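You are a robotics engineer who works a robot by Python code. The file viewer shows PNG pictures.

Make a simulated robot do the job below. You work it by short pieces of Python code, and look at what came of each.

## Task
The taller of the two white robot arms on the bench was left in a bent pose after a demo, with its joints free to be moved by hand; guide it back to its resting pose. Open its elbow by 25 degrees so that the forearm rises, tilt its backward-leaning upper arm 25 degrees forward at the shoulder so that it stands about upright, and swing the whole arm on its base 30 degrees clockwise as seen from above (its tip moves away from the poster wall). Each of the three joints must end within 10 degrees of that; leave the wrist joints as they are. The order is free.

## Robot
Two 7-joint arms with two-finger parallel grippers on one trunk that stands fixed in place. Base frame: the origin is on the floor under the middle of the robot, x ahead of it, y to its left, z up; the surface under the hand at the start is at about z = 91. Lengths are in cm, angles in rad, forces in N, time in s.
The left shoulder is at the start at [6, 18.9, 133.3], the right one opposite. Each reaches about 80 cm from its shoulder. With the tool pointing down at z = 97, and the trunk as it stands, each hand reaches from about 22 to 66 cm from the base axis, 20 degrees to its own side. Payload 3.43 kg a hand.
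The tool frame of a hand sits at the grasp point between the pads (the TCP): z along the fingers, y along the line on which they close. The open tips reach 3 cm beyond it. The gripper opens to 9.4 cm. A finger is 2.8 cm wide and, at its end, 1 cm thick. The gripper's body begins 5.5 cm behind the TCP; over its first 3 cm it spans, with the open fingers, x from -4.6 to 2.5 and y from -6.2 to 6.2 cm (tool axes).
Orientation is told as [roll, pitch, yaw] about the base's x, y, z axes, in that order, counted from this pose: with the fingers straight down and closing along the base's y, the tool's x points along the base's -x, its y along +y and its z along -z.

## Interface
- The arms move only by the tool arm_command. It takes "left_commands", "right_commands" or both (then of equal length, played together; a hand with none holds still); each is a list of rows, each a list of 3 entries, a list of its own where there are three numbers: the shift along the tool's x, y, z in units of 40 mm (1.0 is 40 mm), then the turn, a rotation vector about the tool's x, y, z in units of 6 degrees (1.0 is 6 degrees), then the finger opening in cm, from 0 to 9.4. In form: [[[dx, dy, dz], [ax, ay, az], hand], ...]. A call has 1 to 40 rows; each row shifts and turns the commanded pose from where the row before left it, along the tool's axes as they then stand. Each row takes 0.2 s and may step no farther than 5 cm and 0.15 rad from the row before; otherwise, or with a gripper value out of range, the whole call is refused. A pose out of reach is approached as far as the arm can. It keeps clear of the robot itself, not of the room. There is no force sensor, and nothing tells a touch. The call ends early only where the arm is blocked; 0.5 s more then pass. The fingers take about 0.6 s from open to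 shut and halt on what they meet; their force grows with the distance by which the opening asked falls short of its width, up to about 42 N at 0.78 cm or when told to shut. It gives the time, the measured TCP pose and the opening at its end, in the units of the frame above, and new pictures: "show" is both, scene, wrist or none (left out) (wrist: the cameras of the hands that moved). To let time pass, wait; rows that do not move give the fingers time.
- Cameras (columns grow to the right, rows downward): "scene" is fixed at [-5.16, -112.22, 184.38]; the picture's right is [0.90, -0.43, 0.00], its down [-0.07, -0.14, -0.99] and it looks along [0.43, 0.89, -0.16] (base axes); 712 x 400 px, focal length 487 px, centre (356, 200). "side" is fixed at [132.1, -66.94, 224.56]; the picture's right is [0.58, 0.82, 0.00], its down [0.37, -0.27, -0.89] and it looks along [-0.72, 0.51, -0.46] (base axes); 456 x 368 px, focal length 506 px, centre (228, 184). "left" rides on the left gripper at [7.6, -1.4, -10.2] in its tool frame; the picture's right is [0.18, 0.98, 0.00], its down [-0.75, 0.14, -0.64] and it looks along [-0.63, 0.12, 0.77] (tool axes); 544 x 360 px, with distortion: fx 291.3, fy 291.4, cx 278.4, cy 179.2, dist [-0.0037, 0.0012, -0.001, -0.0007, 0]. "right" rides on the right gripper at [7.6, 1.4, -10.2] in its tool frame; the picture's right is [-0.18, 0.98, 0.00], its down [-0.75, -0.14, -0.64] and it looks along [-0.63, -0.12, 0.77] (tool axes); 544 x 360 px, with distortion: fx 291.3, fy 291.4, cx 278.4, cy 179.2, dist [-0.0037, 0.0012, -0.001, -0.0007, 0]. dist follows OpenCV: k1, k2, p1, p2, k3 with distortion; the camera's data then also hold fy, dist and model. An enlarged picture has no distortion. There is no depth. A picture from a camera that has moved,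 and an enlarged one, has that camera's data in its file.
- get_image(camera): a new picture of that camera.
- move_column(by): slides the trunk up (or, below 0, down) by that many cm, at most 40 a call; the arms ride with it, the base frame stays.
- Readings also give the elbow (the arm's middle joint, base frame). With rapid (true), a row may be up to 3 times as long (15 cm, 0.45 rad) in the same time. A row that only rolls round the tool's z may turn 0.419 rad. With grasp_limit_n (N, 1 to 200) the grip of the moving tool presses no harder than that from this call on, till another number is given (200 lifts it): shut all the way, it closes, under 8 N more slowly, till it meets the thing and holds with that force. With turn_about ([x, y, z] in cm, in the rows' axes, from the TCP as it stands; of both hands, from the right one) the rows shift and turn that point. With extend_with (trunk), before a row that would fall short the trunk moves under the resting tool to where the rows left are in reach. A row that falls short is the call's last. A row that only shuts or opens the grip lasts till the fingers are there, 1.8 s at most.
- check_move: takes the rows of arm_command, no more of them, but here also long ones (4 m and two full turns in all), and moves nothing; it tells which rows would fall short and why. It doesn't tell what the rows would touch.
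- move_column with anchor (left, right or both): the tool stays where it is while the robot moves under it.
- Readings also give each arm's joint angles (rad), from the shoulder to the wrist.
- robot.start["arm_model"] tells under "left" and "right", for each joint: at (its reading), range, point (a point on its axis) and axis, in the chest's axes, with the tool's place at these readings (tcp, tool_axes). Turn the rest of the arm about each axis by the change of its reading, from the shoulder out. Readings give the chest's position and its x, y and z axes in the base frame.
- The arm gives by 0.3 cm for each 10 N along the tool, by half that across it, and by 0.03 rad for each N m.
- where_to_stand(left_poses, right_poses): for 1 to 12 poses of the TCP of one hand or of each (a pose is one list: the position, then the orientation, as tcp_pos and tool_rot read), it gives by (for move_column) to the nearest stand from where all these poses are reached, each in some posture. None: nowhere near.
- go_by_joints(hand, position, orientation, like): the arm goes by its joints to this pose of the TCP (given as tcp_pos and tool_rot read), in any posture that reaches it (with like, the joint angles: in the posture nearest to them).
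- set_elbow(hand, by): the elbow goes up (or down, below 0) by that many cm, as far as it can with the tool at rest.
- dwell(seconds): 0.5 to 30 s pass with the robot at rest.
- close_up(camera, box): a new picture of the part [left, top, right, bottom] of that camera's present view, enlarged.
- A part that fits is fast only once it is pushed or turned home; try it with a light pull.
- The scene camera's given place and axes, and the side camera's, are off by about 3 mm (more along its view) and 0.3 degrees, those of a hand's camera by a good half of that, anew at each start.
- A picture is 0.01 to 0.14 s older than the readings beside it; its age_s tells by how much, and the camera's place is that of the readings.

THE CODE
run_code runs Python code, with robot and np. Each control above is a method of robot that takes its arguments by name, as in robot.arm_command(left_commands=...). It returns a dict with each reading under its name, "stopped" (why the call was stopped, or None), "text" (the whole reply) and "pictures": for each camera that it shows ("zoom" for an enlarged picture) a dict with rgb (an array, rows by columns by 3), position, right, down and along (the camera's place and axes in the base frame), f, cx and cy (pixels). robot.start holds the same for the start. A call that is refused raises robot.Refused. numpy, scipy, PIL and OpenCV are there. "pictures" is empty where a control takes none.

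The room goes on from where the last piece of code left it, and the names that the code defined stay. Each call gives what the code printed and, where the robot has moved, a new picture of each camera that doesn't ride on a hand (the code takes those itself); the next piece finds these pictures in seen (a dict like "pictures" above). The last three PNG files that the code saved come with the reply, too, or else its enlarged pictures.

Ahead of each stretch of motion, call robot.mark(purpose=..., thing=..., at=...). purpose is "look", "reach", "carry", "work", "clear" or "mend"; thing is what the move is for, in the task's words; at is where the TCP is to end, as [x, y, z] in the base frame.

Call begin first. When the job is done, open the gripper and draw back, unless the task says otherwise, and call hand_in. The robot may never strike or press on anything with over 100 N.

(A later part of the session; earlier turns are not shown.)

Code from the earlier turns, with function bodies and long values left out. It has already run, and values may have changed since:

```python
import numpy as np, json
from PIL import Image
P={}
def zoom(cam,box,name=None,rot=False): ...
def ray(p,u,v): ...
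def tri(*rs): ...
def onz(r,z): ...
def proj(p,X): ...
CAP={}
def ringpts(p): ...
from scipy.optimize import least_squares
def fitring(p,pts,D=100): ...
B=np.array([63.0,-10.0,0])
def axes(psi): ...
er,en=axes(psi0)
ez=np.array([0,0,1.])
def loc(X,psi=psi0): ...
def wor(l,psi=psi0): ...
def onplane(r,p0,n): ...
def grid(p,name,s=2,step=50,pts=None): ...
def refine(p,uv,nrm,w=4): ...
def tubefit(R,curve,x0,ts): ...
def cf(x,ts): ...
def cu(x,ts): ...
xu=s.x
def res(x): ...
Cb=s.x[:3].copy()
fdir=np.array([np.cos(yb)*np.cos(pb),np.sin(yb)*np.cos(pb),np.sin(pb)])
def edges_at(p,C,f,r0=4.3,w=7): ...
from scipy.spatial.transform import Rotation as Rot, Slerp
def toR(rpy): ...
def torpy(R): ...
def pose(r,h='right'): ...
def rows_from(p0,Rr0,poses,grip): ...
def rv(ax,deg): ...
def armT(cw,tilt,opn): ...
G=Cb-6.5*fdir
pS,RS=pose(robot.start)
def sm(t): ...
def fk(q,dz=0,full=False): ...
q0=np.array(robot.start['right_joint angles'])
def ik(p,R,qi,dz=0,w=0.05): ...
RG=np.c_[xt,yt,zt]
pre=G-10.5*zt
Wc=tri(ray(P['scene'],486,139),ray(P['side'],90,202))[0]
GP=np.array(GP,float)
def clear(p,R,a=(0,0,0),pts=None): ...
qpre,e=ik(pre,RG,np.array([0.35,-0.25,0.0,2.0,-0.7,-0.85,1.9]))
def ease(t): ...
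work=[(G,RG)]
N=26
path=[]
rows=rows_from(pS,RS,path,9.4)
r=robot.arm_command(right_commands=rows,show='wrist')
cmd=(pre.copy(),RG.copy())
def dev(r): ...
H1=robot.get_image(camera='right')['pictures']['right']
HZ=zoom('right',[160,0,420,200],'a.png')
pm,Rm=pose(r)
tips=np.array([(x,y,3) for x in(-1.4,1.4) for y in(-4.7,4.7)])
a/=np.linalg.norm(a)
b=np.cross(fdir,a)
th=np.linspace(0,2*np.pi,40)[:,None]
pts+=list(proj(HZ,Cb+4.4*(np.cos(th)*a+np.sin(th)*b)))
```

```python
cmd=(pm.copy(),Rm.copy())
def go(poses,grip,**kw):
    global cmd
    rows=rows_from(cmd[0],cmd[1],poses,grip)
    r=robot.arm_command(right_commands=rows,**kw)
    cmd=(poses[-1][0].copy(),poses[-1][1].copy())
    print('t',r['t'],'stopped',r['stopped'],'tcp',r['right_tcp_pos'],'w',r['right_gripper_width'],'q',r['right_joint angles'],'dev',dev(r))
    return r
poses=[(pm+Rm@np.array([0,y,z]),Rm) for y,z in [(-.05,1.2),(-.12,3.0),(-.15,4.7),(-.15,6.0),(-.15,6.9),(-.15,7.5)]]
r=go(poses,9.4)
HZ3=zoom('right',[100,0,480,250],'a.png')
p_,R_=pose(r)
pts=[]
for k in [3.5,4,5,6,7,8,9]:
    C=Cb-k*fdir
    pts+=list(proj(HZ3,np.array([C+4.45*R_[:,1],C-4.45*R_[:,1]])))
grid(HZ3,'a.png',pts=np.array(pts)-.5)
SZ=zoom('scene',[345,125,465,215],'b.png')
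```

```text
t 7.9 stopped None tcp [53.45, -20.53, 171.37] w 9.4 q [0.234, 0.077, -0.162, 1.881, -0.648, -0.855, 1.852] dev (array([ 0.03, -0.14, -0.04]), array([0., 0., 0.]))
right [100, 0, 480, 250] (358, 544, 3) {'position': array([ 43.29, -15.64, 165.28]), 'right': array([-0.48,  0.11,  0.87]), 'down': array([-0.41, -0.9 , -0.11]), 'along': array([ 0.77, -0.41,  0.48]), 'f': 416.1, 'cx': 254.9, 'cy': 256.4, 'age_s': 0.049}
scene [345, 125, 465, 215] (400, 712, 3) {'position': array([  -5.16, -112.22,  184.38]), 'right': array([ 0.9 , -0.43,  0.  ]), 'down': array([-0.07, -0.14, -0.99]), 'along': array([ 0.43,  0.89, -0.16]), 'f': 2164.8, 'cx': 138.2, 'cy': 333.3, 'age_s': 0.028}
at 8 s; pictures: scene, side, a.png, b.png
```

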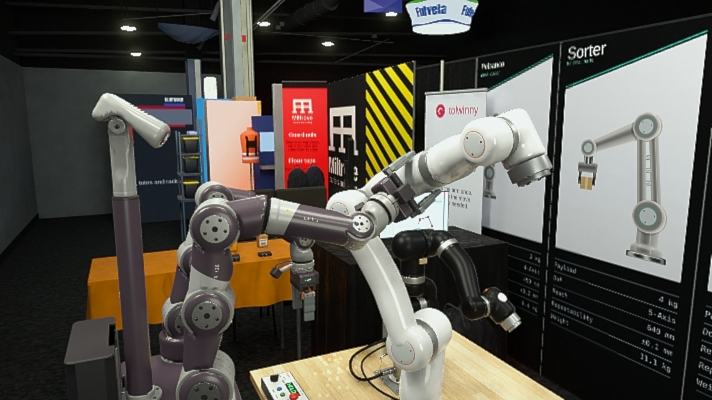

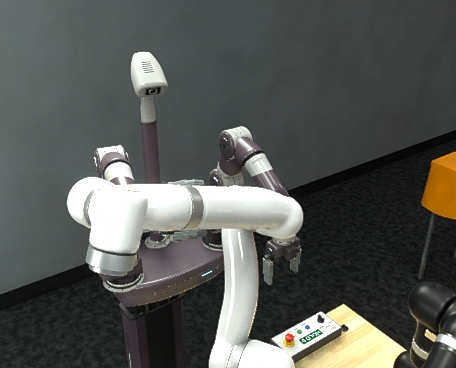

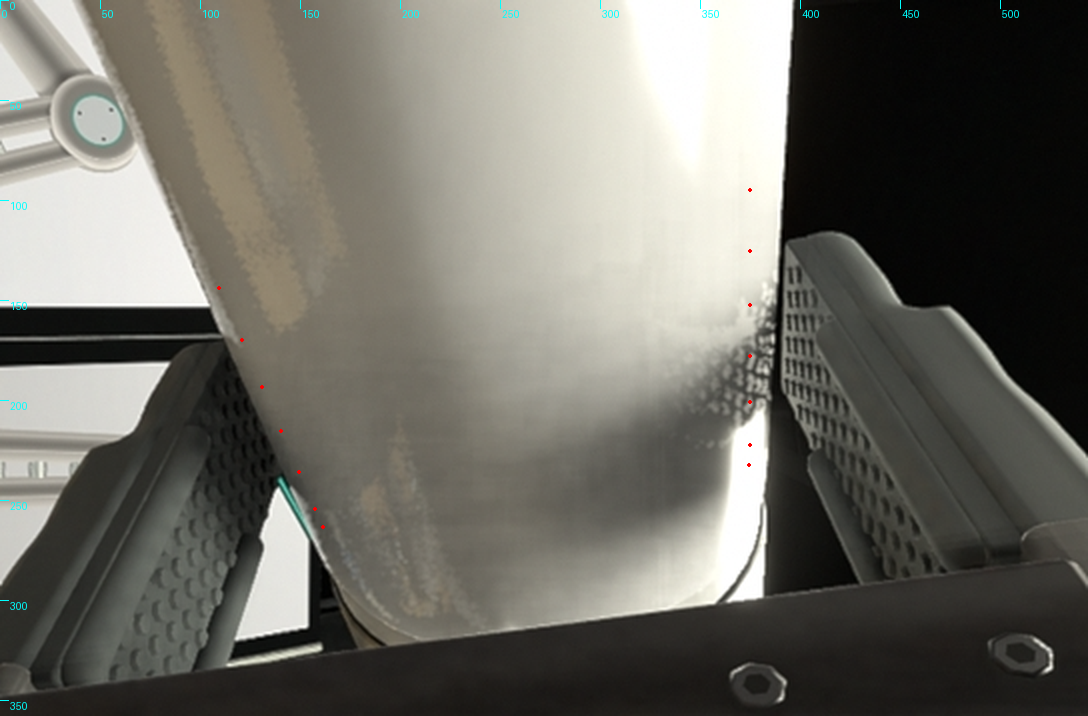

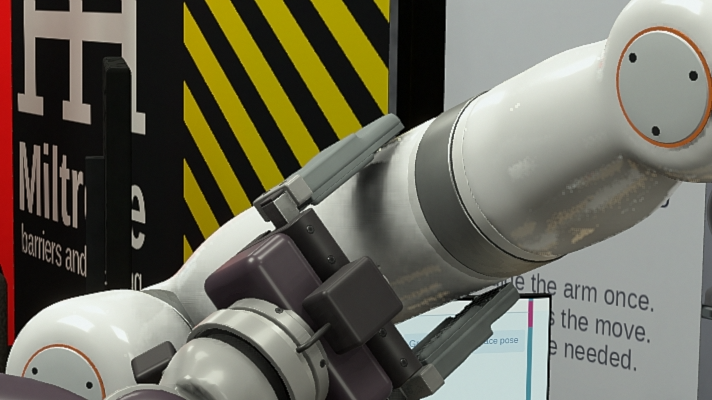

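```python
Rs=[]
for p in (HZ,HZ3):
    for k in ([4,5,6,7,8,9] if p is HZ else [7.5,8,8.5,9,9.5,10]):
        C=Cb-k*fdir
        o=np.array(p['position']); m=np.cross(C-o,fdir); m/=np.linalg.norm(m)
        dist=np.linalg.norm(np.cross(C-o,fdir)); rr=4.47/np.sqrt(1-(4.47/dist)**2)
        m,e,u=edges_at(p,C,fdir,rr,8)
        Rs+=[ray(p,*uu) for uu in u]
def res(x):
    c=G+RG@np.array([0,x[0],x[1]]); f=fdir+RG@np.array([0,x[3],0]); f/=np.linalg.norm(f)
    out=[]
    for o,d in Rs:
        n=np.cross(d,f);n/=np.linalg.norm(n);out.append(abs((o-c)@n)-x[2])
    return out
s=least_squares(res,[0,0,4.45,0],loss='soft_l1',f_scale=0.05);print(s.x,np.array(s.fun))
Gc=G+RG@np.array([0,s.x[0],s.x[1]]); print(R_.T@(Gc-p_))
```

```text
[ 0.05  0.5   4.6  -0.02] [-0.01 -0.02  0.   -0.02 -0.   -0.02  0.01  0.01  0.01  0.02  0.01  0.02 -0.01  0.11 -0.    0.12  0.01  0.1  -0.01 -0.13 -0.01 -0.33 -0.01 -0.04]
[0.08 0.06 3.74]
at 8 s; pictures: none, as the robot has not moved
```

```python
pc,Rc=cmd
poses=[(pc+Rc@np.array([0,0.05,z]),Rc) for z in (0.7,1.6,2.5,3.1,3.1)]
r=go(poses,[9.4,9.4,9.4,9.4,0.0])
HZ4=robot.get_image(camera='right')['pictures']['right']; grid(HZ4,'a.png')
SZ=zoom('scene',[345,105,565,235],'b.png')
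```

```text
t 9.6 stopped None tcp [56.11, -19.53, 172.77] w 9.35 q [0.188, 0.162, -0.18, 1.751, -0.653, -0.782, 1.868] dev (array([ 0.19, -0.1 ,  0.02]), array([-0.08,  0.48,  0.12]))
scene [345, 105, 565, 235] (400, 712, 3) {'position': array([  -5.16, -112.22,  184.38]), 'right': array([ 0.9 , -0.43,  0.  ]), 'down': array([-0.07, -0.14, -0.99]), 'along': array([ 0.43,  0.89, -0.16]), 'f': 1498.7, 'cx': 51.4, 'cy': 292.3, 'age_s': 0.015}
at 10 s; pictures: scene, side, a.png, b.png
```

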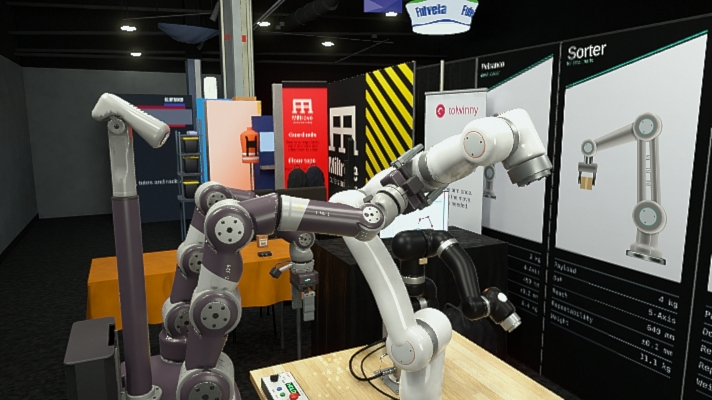

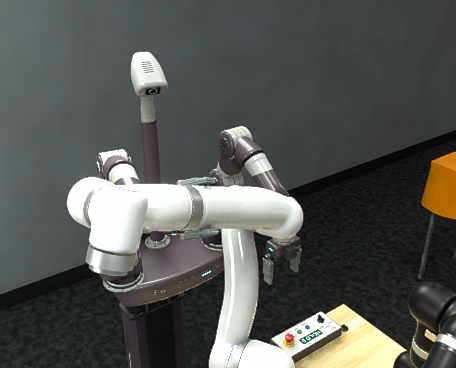

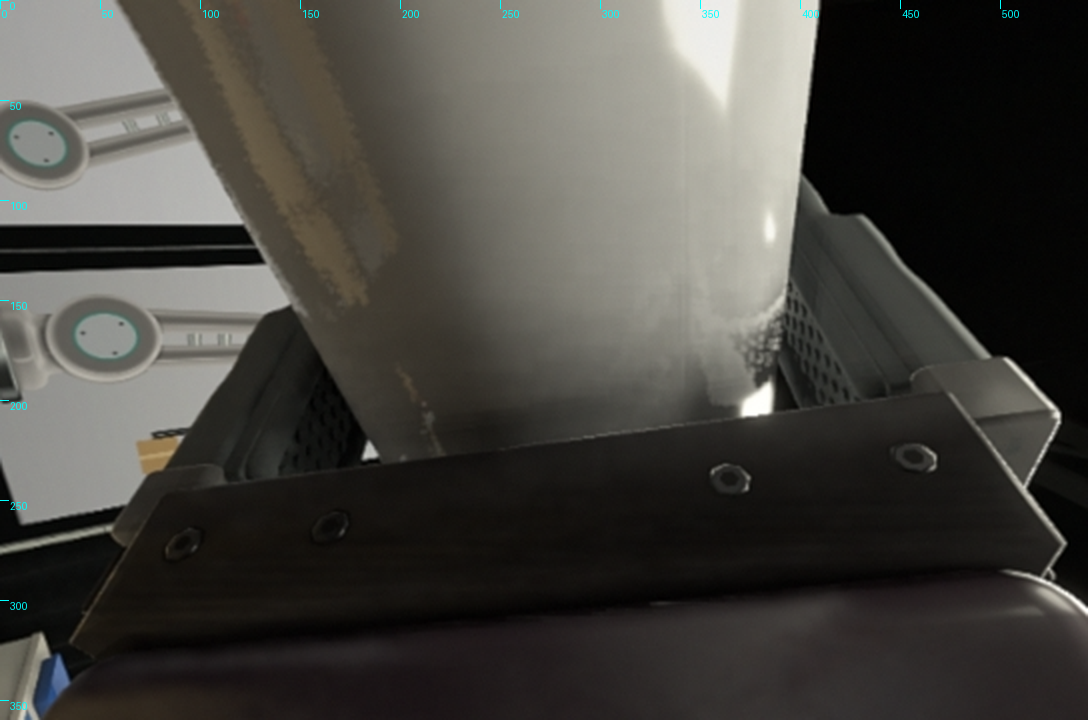

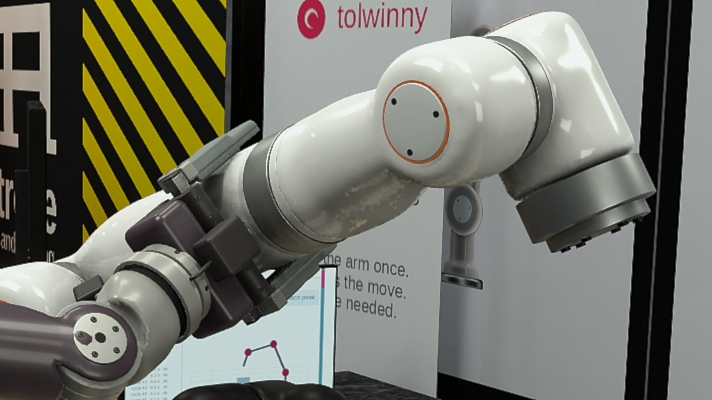

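```python
print(r['text'])
g=robot.get_image(camera='right'); print(g['text'], g.keys())
```

```text
t: 9.6
left_tcp_pos: [39.46, 19.02, 130.72]
left_tool_rot: [0.0, 0.003, -0.001]
left_gripper_width: 9.41
left_joint angles: [0.002, 0.255, -0.141, 2.07, 0.002, 0.96, -0.003]
left_elbow: [15.39, 18.89, 163.96]
right_tcp_pos: [56.11, -19.53, 172.77]
right_tool_rot: [2.061, -0.386, -1.464]
right_gripper_width: 9.35
right_joint angles: [0.188, 0.162, -0.18, 1.751, -0.653, -0.782, 1.868]
right_elbow: [11.54, -19.93, 164.76]
right joints allow a turn about the tool's z of: [1.047, -4.887]
trunk travel left (down, up): [-90.5, 8.5]
chest position: [0.12, 0.16, 133.21]
chest axes: [[1.0, 0.0001, -0.0008], [-0.0001, 1.0, -0.0001], [0.0008, 0.0001, 1.0]]
taken dict_keys(['stopped', 'text', 'taken', 'pictures'])
at 10 s; pictures: none, as the robot has not moved
```

```python
pg,Rg=cmd[0].copy(),cmd[1].copy()
def wp(a):
    f,Rw=armT(*a); return f(pg),Rw@Rg
robot.mark(purpose='work',thing="elbow and shoulder of the taller white robot arm",at=[float(v) for v in wp((0,25,25))[0]])
r=go([wp((0,a,a)) for a in (0.5,1.5,2.8,4.2,5.6,7,8)],0.0)
def capc(guess,name=None):
    u,v=proj(P['scene'],guess)[0]
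    p=robot.close_up(camera='scene',box=[int(u-35),int(v-33),int(u+35),int(v+33)])['pictures']['zoom']
    if name: Image.fromarray(p['rgb']).save(name)
    return p
EC0=onplane(ray(CAP['el'],354.5,206.8),B-15.2*en,en); SC0=onplane(ray(CAP['sh'],366.5,193.5),B,er)
WC0=onplane(ray(CAP['wr'],356.1,203.6),Wc-5.2*np.array([np.cos(.19),np.sin(.19),0.137]),np.array([np.cos(.19),np.sin(.19),0.137])); print(WC0)
def overlay(a):
    p=robot.close_up(camera='scene',box=[300,80,580,400])['pictures']['zoom']
    f3=armT(*a)[0];f2=armT(a[0],a[1],0)[0];f1=armT(a[0],0,0)[0]
    grid(p,'a.png',pts=proj(p,np.array([f1(SC0),f2(EC0),f3(WC0),f3(np.array([65.1,-43.55,173.96]))]))-.5)
    Image.fromarray(robot.get_image(camera='right')['pictures']['right']['rgb']).save('b.png')
overlay((0,8,8))
```

```text
t 11.4 stopped None tcp [58.5, -23.6, 174.53] w 9.31 q [0.291, 0.272, -0.206, 1.573, -0.81, -0.77, 2.082] dev (array([ 0.36, -0.15, -0.03]), array([0.34, 0.57, 1.08]))
[ 49.93 -44.36 180.34]
at 11 s; pictures: scene, side, a.png, b.png
```

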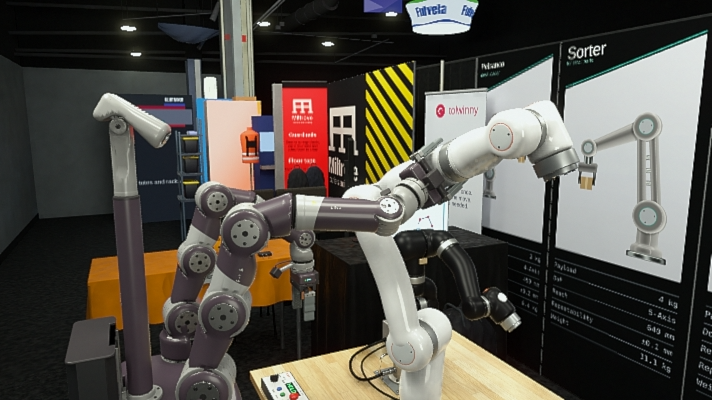

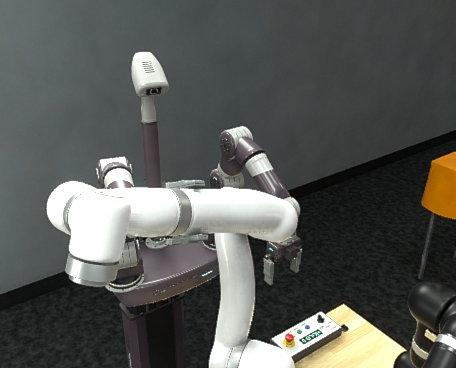

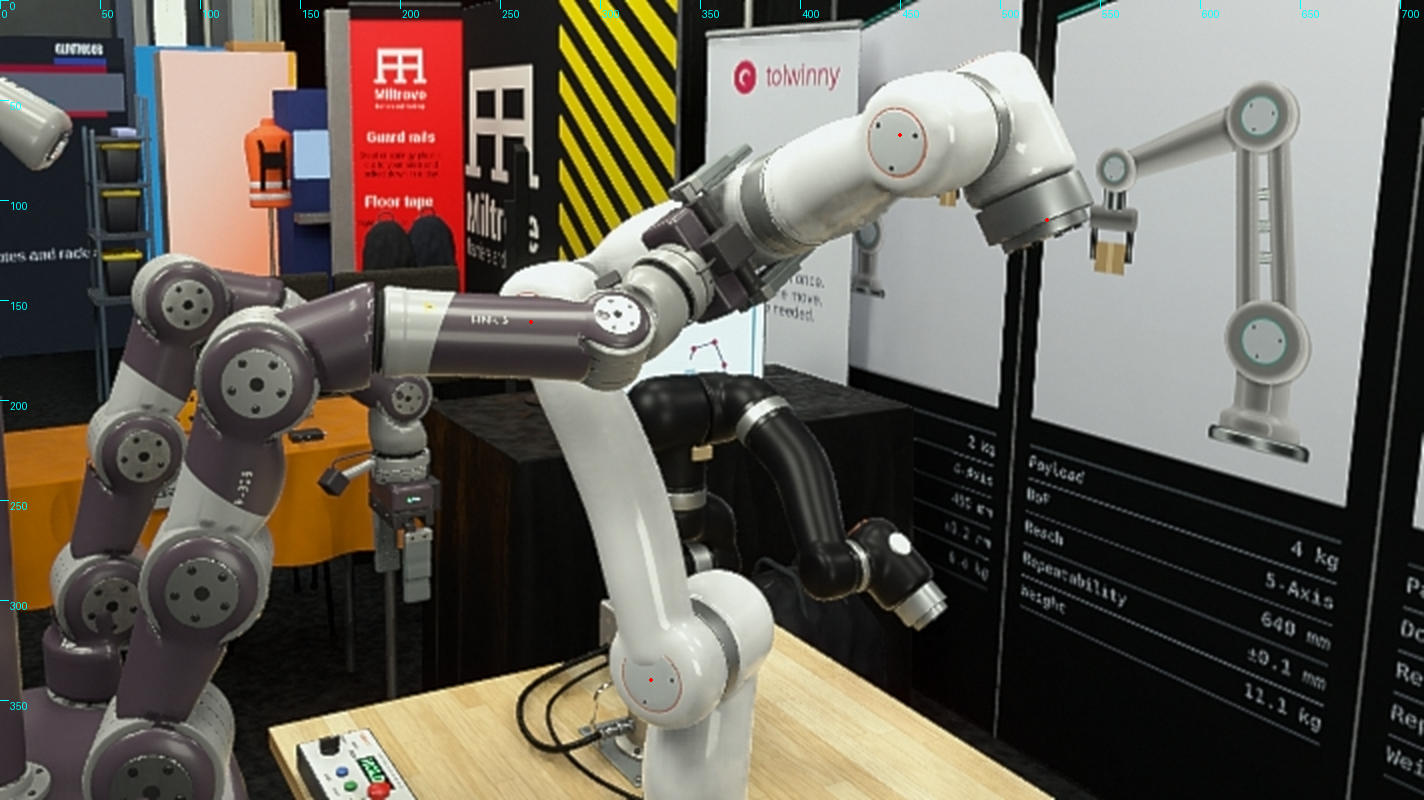

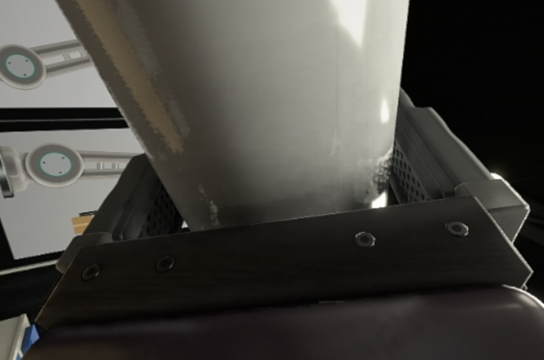

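```python
N=34
A=[]
for i in range(1,N+1):
    s_=i/N
    a=8+17.5*ease(min(s_/0.56,1)); c=30.7*ease(np.clip((s_-0.28)/0.72,0,1))
    A.append((c,a,a+0.5))
poses=[wp(a) for a in A]
chk=robot.check_move(right_commands=rows_from(cmd[0],cmd[1],poses,0.0))['text']; print(chk)
print(min(clear(*wp(a),a,GP[24:]) for a in A[::4]))
if 'every row is in reach' in chk:
    robot.mark(purpose='work',thing="elbow, shoulder and base of the taller white robot arm",at=[float(v) for v in poses[-1][0]])
    r=go(poses,0.0)
    overlay((30,25,25))
```

```text
every row is in reach
1.0888776793907118
t 18.6 stopped None tcp [52.51, -30.55, 176.43] w 9.26 q [0.265, 0.04, -0.19, 1.759, -0.063, -0.485, 1.23] dev (array([ 0.5 , -0.25,  0.4 ]), array([0.61, 0.49, 1.62]))
at 19 s; pictures: scene, side, a.png, b.png
```

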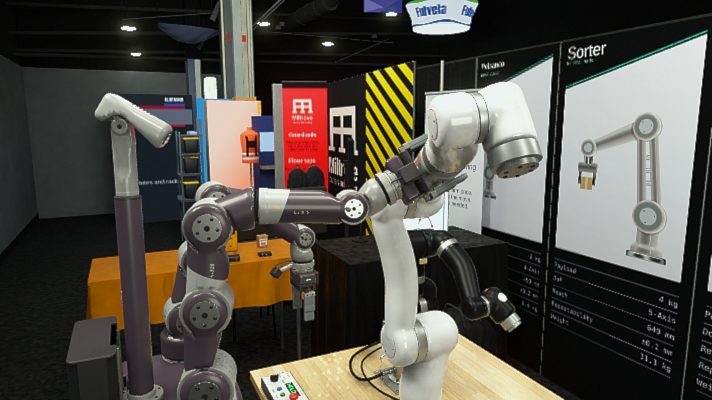

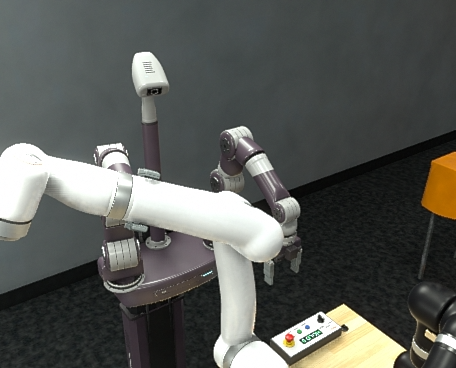

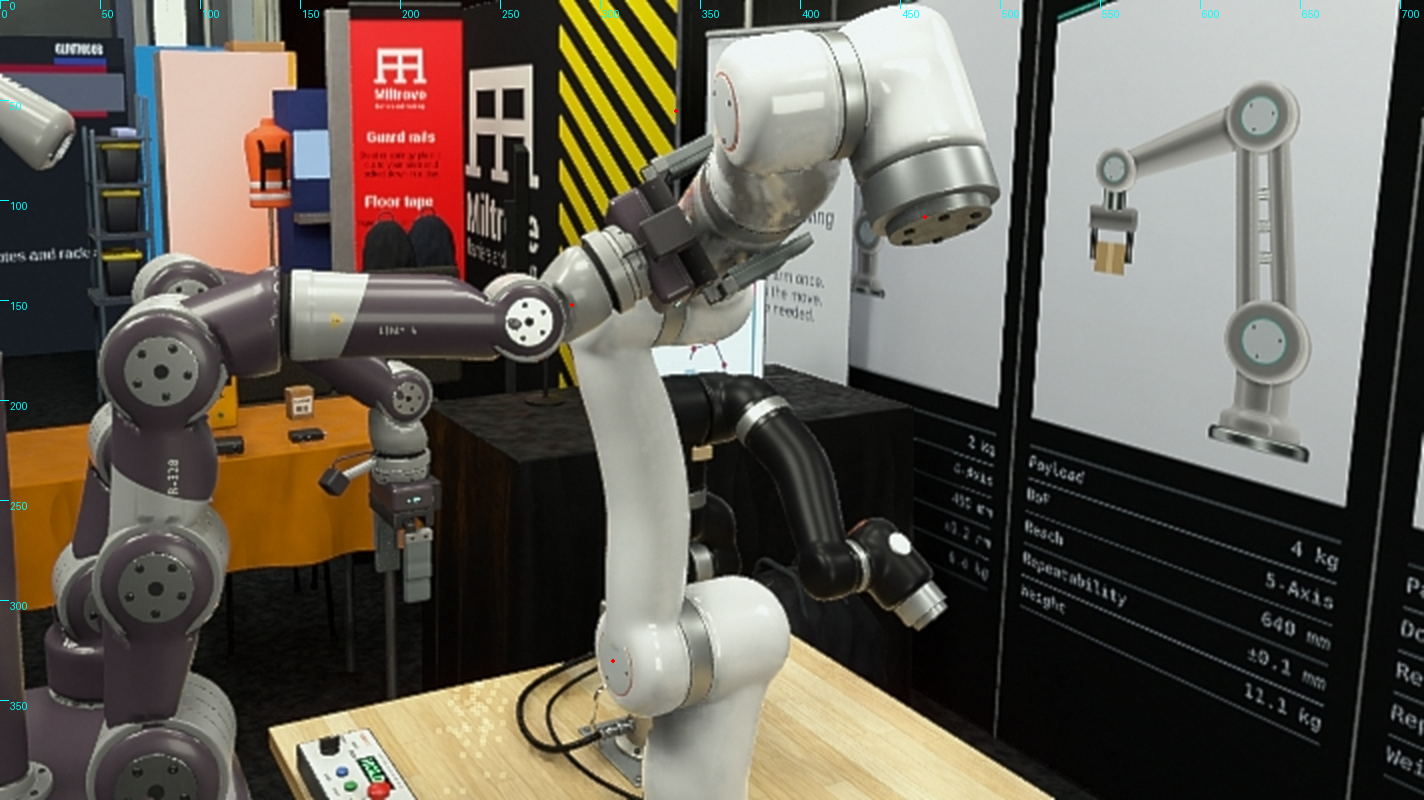

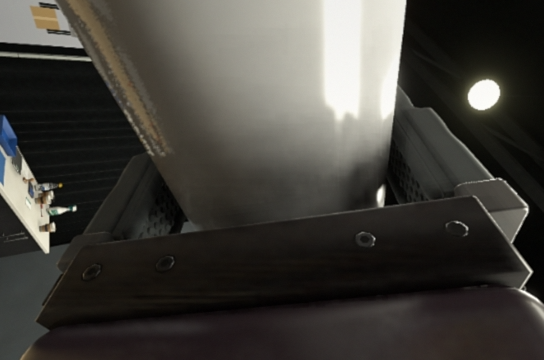

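```python
M1=zoom('scene',[398-35,346-33,398+35,346+33],'a.png')
M2=zoom('scene',[410,78,560,185],'b.png')
M3=zoom('side',[0,130,300,368])
def ringpts2(p,c,R,th=(40,25)):
    a=p['rgb'].astype(float)
    m=(a[...,0]-a[...,2]>th[0])&(a[...,0]-a[...,1]>th[1])
    v,u=np.nonzero(m); k=np.hypot(u-c[0],v-c[1])<R
    return np.c_[u[k],v[k]].astype(float)
def modelpts(p,a):
    f3,R3=armT(*a);f2=armT(a[0],a[1],0)[0]
    out=[];o=np.array(p['position'])
    def sil(C,d,rr):
        m=np.cross(C-o,d);m/=np.linalg.norm(m);return [C+rr*m,C-rr*m]
    for k in range(0,15,2): out+=sil(f3(Cb-k*fdir),R3@fdir,4.45)
    C,rad=cu(xu,np.arange(134,158,2.)); C=np.array([f2(c) for c in C])
    for i in range(len(C)-1): out+=sil(C[i],C[i+1]-C[i],rad[i])
    aa=np.cross(fdir,ez);aa/=np.linalg.norm(aa);bb=np.cross(fdir,aa)
    out+=[f3(Cb+4.4*(np.cos(t)*aa+np.sin(t)*bb)) for t in np.linspace(0,6.28,30)]
    return proj(p,np.array(out))
grid(M3,'c.png',s=3,pts=modelpts(M3,(30,25,25))-.5)
```

```text
scene [363, 313, 433, 379] (400, 712, 3) {'position': array([  -5.16, -112.22,  184.38]), 'right': array([ 0.9 , -0.43,  0.  ]), 'down': array([-0.07, -0.14, -0.99]), 'along': array([ 0.43,  0.89, -0.16]), 'f': 2952.0, 'cx': 101.5, 'cy': -684.8, 'age_s': 0.046}
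scene [410, 78, 560, 185] (400, 712, 3) {'position': array([  -5.16, -112.22,  184.38]), 'right': array([ 0.9 , -0.43,  0.  ]), 'down': array([-0.07, -0.14, -0.99]), 'along': array([ 0.43,  0.89, -0.16]), 'f': 1820.8, 'cx': -126.2, 'cy': 456.1, 'age_s': 0.046}
side [0, 130, 300, 368] (368, 456, 3) {'position': array([132.1 , -66.94, 224.56]), 'right': array([0.58, 0.82, 0.  ]), 'down': array([ 0.37, -0.27, -0.89]), 'along': array([-0.72,  0.51, -0.46]), 'f': 768.4, 'cx': 346.6, 'cy': 88.3, 'age_s': 0.022}
at 19 s; pictures: a.png, b.png, c.png
```

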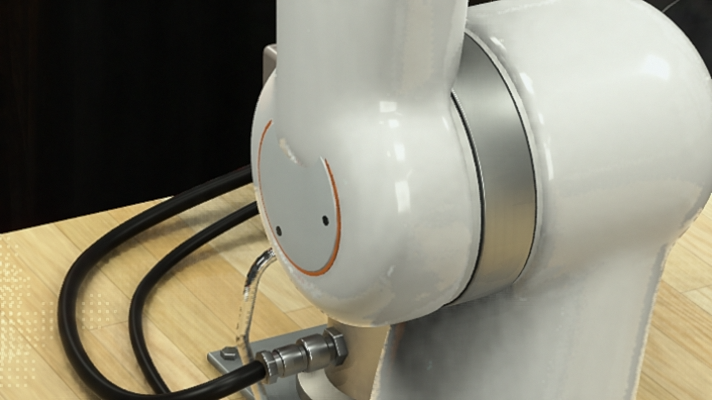

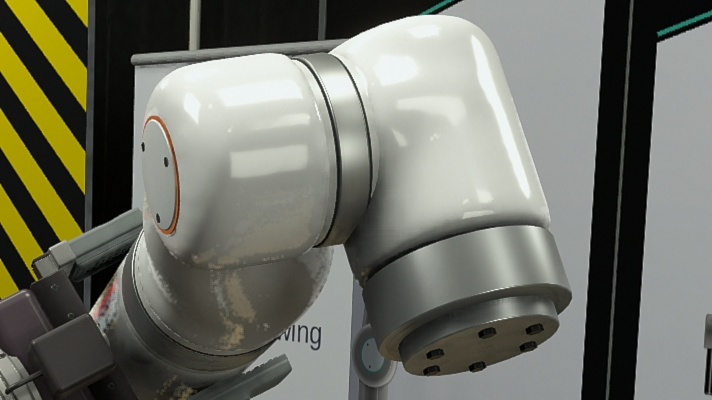

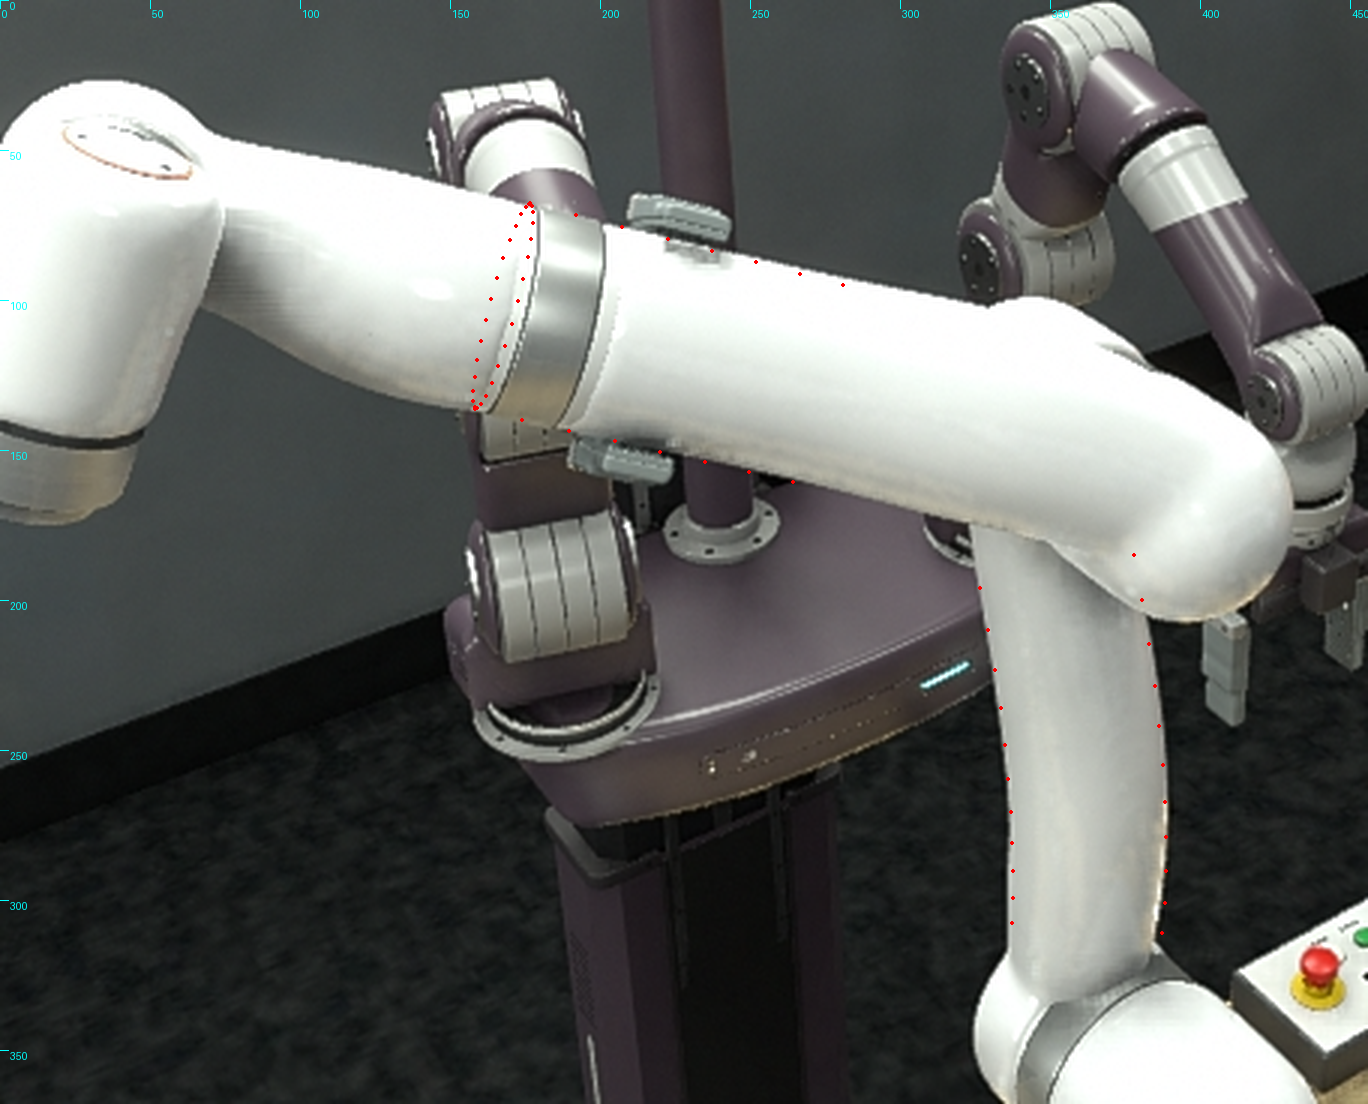

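```python
def measure(M1,M2,M3,c1=(298,198),c2=(160,175)):
    sh=fitring(M1,ringpts2(M1,c1,90)); print('shoulder ring',sh,'-> base cw',30.2-sh[0][0])
    pts=ringpts2(M2,c2,70)
    ds=np.array([ray(M2,u,v)[1] for u,v in pts])
    def res(x):
        n=np.array([np.cos(x[0])*np.cos(x[1]),np.sin(x[0])*np.cos(x[1]),np.sin(x[1])]); c=ray(M2,x[2],x[3])[1]*100
        return np.linalg.norm(ds*((c@n)/(ds@n))[:,None]-c,axis=1)-x[4]
    w=least_squares(res,[-0.3,0.14,*pts.mean(0),3],loss='soft_l1',f_scale=0.05).x; print('wrist ring',np.degrees(w[:2]),w[2:])
    a0=(29,25,25); mp=modelpts(M3,a0); obs=[]
    idx=[0,2,4,6,8,10,12,14,1,3,5,7,9,11,13,15]+list(range(18,32))
    keep=[]
    for i in idx:
        j=i^1; nr=mp[i]-mp[j]; nr/=np.linalg.norm(nr)
        obs.append((i,refine(M3,mp[i]-.5,nr,4),nr))
    def res2(a):
        m=modelpts(M3,(30.2-sh[0][0],a[0],a[1])); return [(m[i]-e)@n for i,e,n in obs]
    s=least_squares(res2,[25,25],loss='soft_l1',f_scale=0.5,diff_step=1e-3); print('tilt, open',s.x,np.round(s.fun,1))
measure(M1,M2,M3)
```

```text
shoulder ring (array([129.29, -24.37]), array([298.78, 194.21,   2.49]), np.float64(0.05720912096179656)) -> base cw -99.08512905368151
wrist ring [-16.89   7.77] [158.42 174.55   3.09]
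tilt, open [18.3  29.14] [   0.5   -7.3  -13.5  -20.1  -26.2  -32.5  -37.8  -43.4 -144.7 -137.  -127.4 -122.2 -115.  -104.9  -97.8  -91.8   13.5   -9.5    9.6   -6.4    5.8
   -3.3    2.9    0.    -0.4    3.5   -3.     5.5   -5.3    8.6]
at 19 s; pictures: none, as the robot has not moved
```

```python
def fitring(p,pts,D=100,y0=0):
    ds=np.array([ray(p,u,v)[1] for u,v in pts])
    def res(x):
        n=np.array([np.cos(x[0])*np.cos(x[1]),np.sin(x[0])*np.cos(x[1]),np.sin(x[1])]); c=ray(p,x[2],x[3])[1]*D
        return np.linalg.norm(ds*((c@n)/(ds@n))[:,None]-c,axis=1)-x[4]
    s=least_squares(res,[y0,0,*pts.mean(0),2.5],loss='soft_l1',f_scale=0.05,bounds=([-.6,-.3,0,0,1],[.8,.3,712,400,5]))
    return np.degrees(s.x[:2]),s.x[2:],np.std(s.fun)
measure(M1,M2,M3)
```

```text
shoulder ring (array([ 2.34, -0.17]), array([297.32, 194.69,   2.49]), np.float64(0.05316776378417051)) -> base cw 27.85828286999262
wrist ring [-16.89   7.77] [158.42 174.55   3.09]
tilt, open [24.01 24.3 ] [ 1.1  0.2  0.4 -0.  -0.3 -1.  -1.  -1.4 -0.  -0.8  0.6 -1.9 -2.2  0.7  0.9  0.4  0.8 -1.1  0.3 -1.3 -0.5 -1.2 -0.6 -0.9 -1.2 -0.4 -1.  -1.3 -0.6
 -1.2]
at 19 s; pictures: none, as the robot has not moved
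```

```python
pc,Rc=cmd
p1=pc+Rc@np.array([0.35,-0.15,0.3]); R1=Rc@Rot.from_rotvec(np.radians([0.5,0.3,1.4])).as_matrix()
endp=p1-13*R1[:,2]
robot.mark(purpose='clear',thing="forearm of the taller white robot arm",at=[float(v) for v in endp])
poses=[(p1,R1)]*4+[(p1-z*R1[:,2],R1) for z in (0.4,1.1,1.9,2.5)]
r=go(poses,[0.0]+[9.4]*7)
M1=zoom('scene',[398-35,346-33,398+35,346+33])
M2=zoom('scene',[410,78,560,185],'b.png')
M3=zoom('side',[0,130,300,368])
grid(M3,'c.png',s=2,pts=modelpts(M3,(28,24,24.3))-.5)
measure(M1,M2,M3)
```

```text
t 20.5 stopped None tcp [50.07, -30.1, 175.4] w 9.39 q [0.26, -0.033, -0.171, 1.859, -0.052, -0.532, 1.213] dev (array([-0.03, -0.03, -0.08]), array([-0.23,  0.07,  0.09]))
scene [363, 313, 433, 379] (400, 712, 3) {'position': array([  -5.16, -112.22,  184.38]), 'right': array([ 0.9 , -0.43,  0.  ]), 'down': array([-0.07, -0.14, -0.99]), 'along': array([ 0.43,  0.89, -0.16]), 'f': 2952.0, 'cx': 101.5, 'cy': -684.8, 'age_s': 0.016}
scene [410, 78, 560, 185] (400, 712, 3) {'position': array([  -5.16, -112.22,  184.38]), 'right': array([ 0.9 , -0.43,  0.  ]), 'down': array([-0.07, -0.14, -0.99]), 'along': array([ 0.43,  0.89, -0.16]), 'f': 1820.8, 'cx': -126.2, 'cy': 456.1, 'age_s': 0.016}
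side [0, 130, 300, 368] (368, 456, 3) {'position': array([132.1 , -66.94, 224.56]), 'right': array([0.58, 0.82, 0.  ]), 'down': array([ 0.37, -0.27, -0.89]), 'along': array([-0.72,  0.51, -0.46]), 'f': 768.4, 'cx': 346.6, 'cy': 88.3, 'age_s': 0.025}
shoulder ring (array([ 2.2, -0.2]), array([297.18, 194.47,   2.49]), np.float64(0.05311605616257155)) -> base cw 28.004672020155944
wrist ring [-16.97   7.79] [156.44 172.73   3.09]
tilt, open [24.02 24.47] [ 1.5  0.3  0.5 -0.1 -0.3 -0.6 -0.9 -1.2 -0.2 -1.2  0.1 -0.2  0.1  0.3  0.6  0.6  0.9 -1.2  0.4 -1.4 -0.4 -1.3 -0.5 -1.  -1.1 -0.5 -0.9 -1.4 -0.5
 -1.4]
at 20 s; pictures: scene, side, b.png, c.png
```

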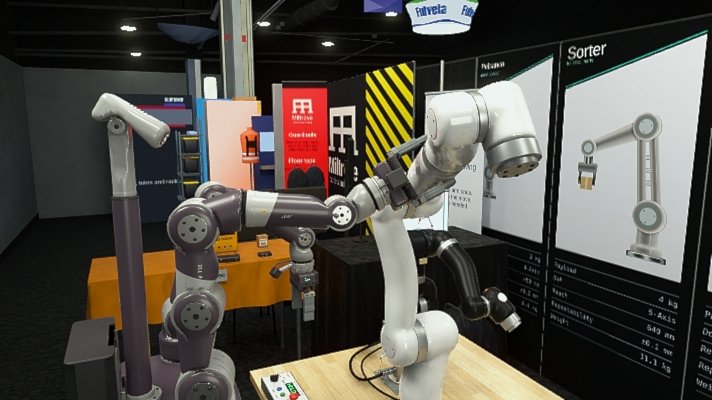

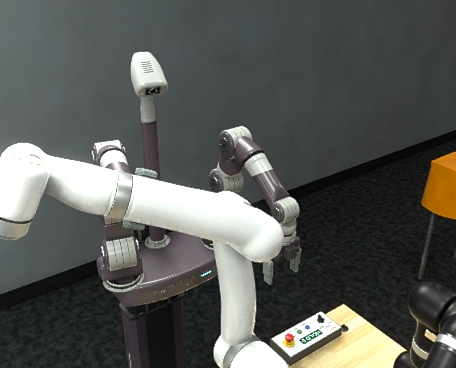

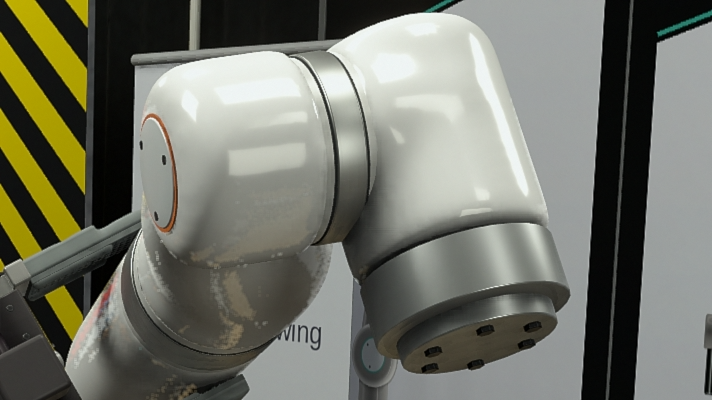

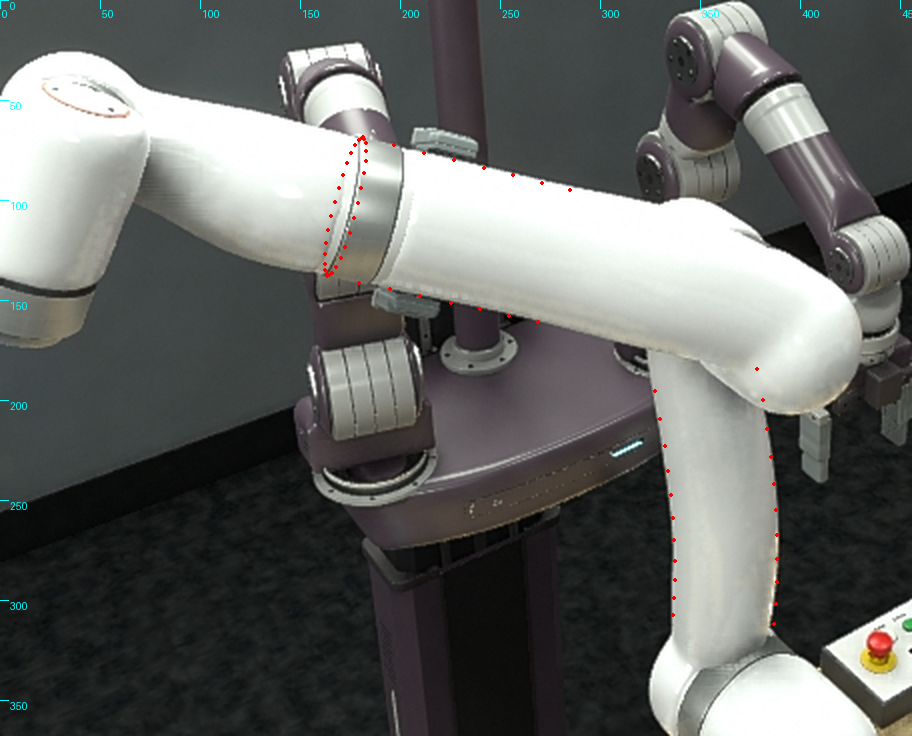

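```python
zs=[3.3,4.7,6.6,8.8,11,13,14.6,15.6,16]
poses=[(p1-z*R1[:,2]-ez*3*sm(np.clip((z-8)/8,0,1)),R1) for z in zs]
print([round(clear(p,R,(28,24,24.4)),1) for p,R in poses])
chk=robot.check_move(right_commands=rows_from(cmd[0],cmd[1],poses,9.4))['text']; print(chk)
if 'every row is in reach' in chk:
    robot.mark(purpose='clear',thing="taller white robot arm",at=[float(v) for v in poses[-1][0]])
    r=go(poses,9.4)
    M1=zoom('scene',[398-35,346-33,398+35,346+33])
    M2=zoom('scene',[410,78,560,185])
    M3=zoom('side',[0,130,300,368])
    measure(M1,M2,M3)
    overlay((28,24,24.4))
    zoom('left',[290,0,500,90],'c.png',True)
```

```text
[np.float64(0.1), np.float64(0.6), np.float64(1.6), np.float64(3.3), np.float64(5.3), np.float64(7.3), np.float64(9.0), np.float64(10.0), np.float64(10.4)]
every row is in reach
t 22.7 stopped None tcp [38.36, -27.26, 166.63] w 9.39 q [0.283, -0.33, -0.316, 2.538, -0.066, -0.77, 1.225] dev (array([ 0.02, -0.03,  0.06]), array([-0.16,  0.19,  0.09]))
scene [363, 313, 433, 379] (400, 712, 3) {'position': array([  -5.16, -112.22,  184.38]), 'right': array([ 0.9 , -0.43,  0.  ]), 'down': array([-0.07, -0.14, -0.99]), 'along': array([ 0.43,  0.89, -0.16]), 'f': 2952.0, 'cx': 101.5, 'cy': -684.8, 'age_s': 0.019}
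scene [410, 78, 560, 185] (400, 712, 3) {'position': array([  -5.16, -112.22,  184.38]), 'right': array([ 0.9 , -0.43,  0.  ]), 'down': array([-0.07, -0.14, -0.99]), 'along': array([ 0.43,  0.89, -0.16]), 'f': 1820.8, 'cx': -126.2, 'cy': 456.1, 'age_s': 0.019}
side [0, 130, 300, 368] (368, 456, 3) {'position': array([132.1 , -66.94, 224.56]), 'right': array([0.58, 0.82, 0.  ]), 'down': array([ 0.37, -0.27, -0.89]), 'along': array([-0.72,  0.51, -0.46]), 'f': 768.4, 'cx': 346.6, 'cy': 88.3, 'age_s': 0.029}
shoulder ring (array([ 2.18, -0.2 ]), array([297.2 , 194.47,   2.49]), np.float64(0.05398822806227212)) -> base cw 28.017020258392968
wrist ring [-17.09   7.84] [156.54 172.65   3.09]
tilt, open [24.05 24.5 ] [ 1.2  0.2  0.2 -0.1 -0.4 -0.7 -1.  -1.2 -0.2 -1.1 -0.1 -0.4 -0.1  0.4  0.7  0.7  0.9 -1.2  0.3 -1.4 -0.5 -1.3 -0.5 -1.  -1.1 -0.4 -0.9 -1.4 -0.5
 -1.3]
left [290, 0, 500, 90] (358, 544, 3) {'position': array([ 31.81,  17.53, 140.98]), 'right': array([-0.18,  0.98, -0.  ]), 'down': array([0.75, 0.14, 0.64]), 'along': array([ 0.63,  0.12, -0.77]), 'f': 752.2, 'cx': -30.2, 'cy': 477.4, 'age_s': 0.023}
at 23 s; pictures: scene, side, a.png, b.png, c.png
```

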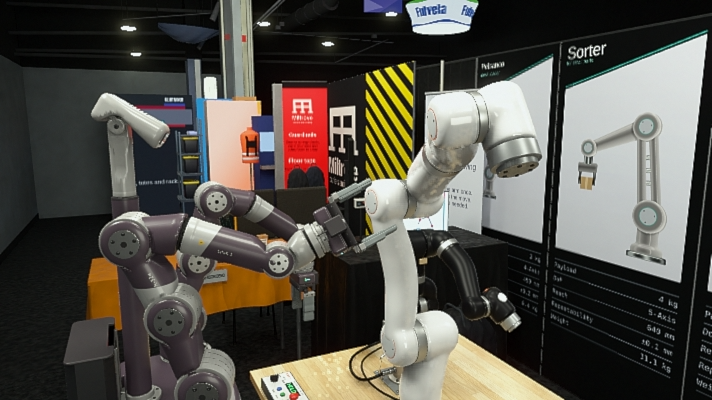

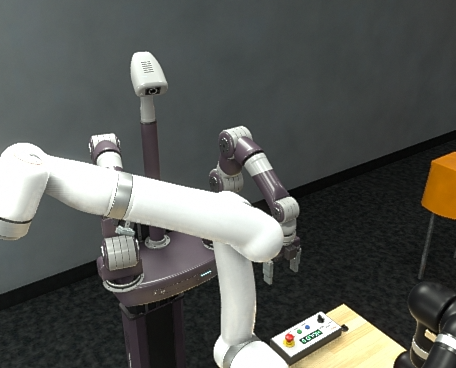

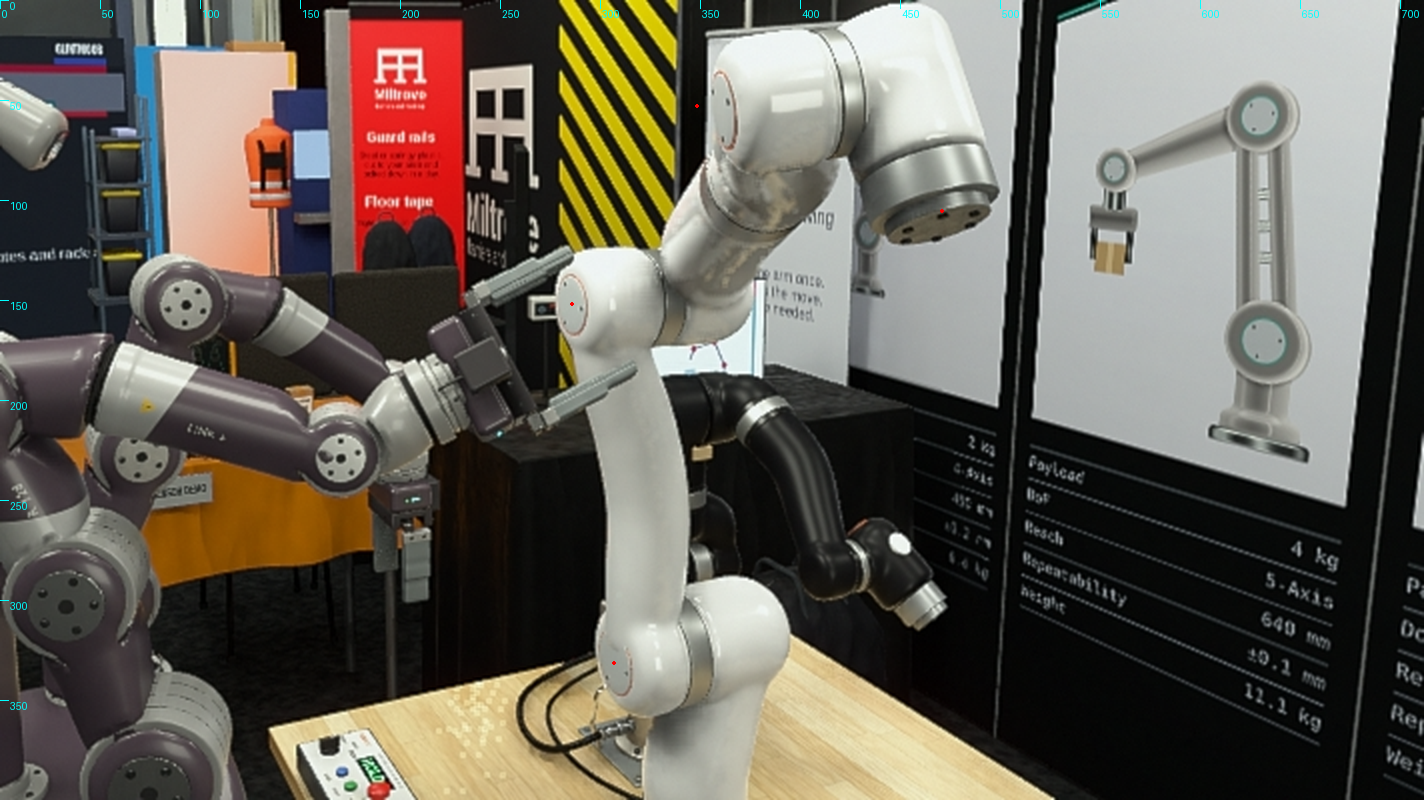

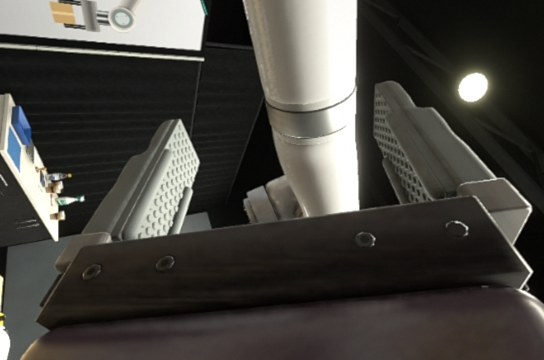

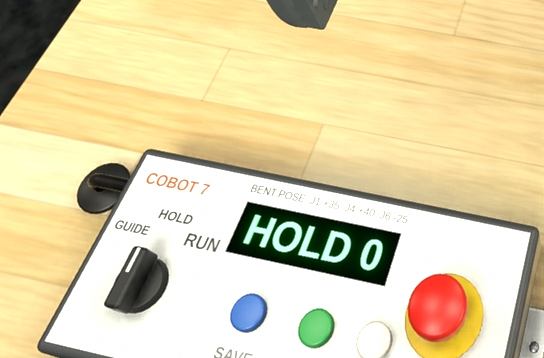

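Request:
hand_in()

```text
Handed in.
```

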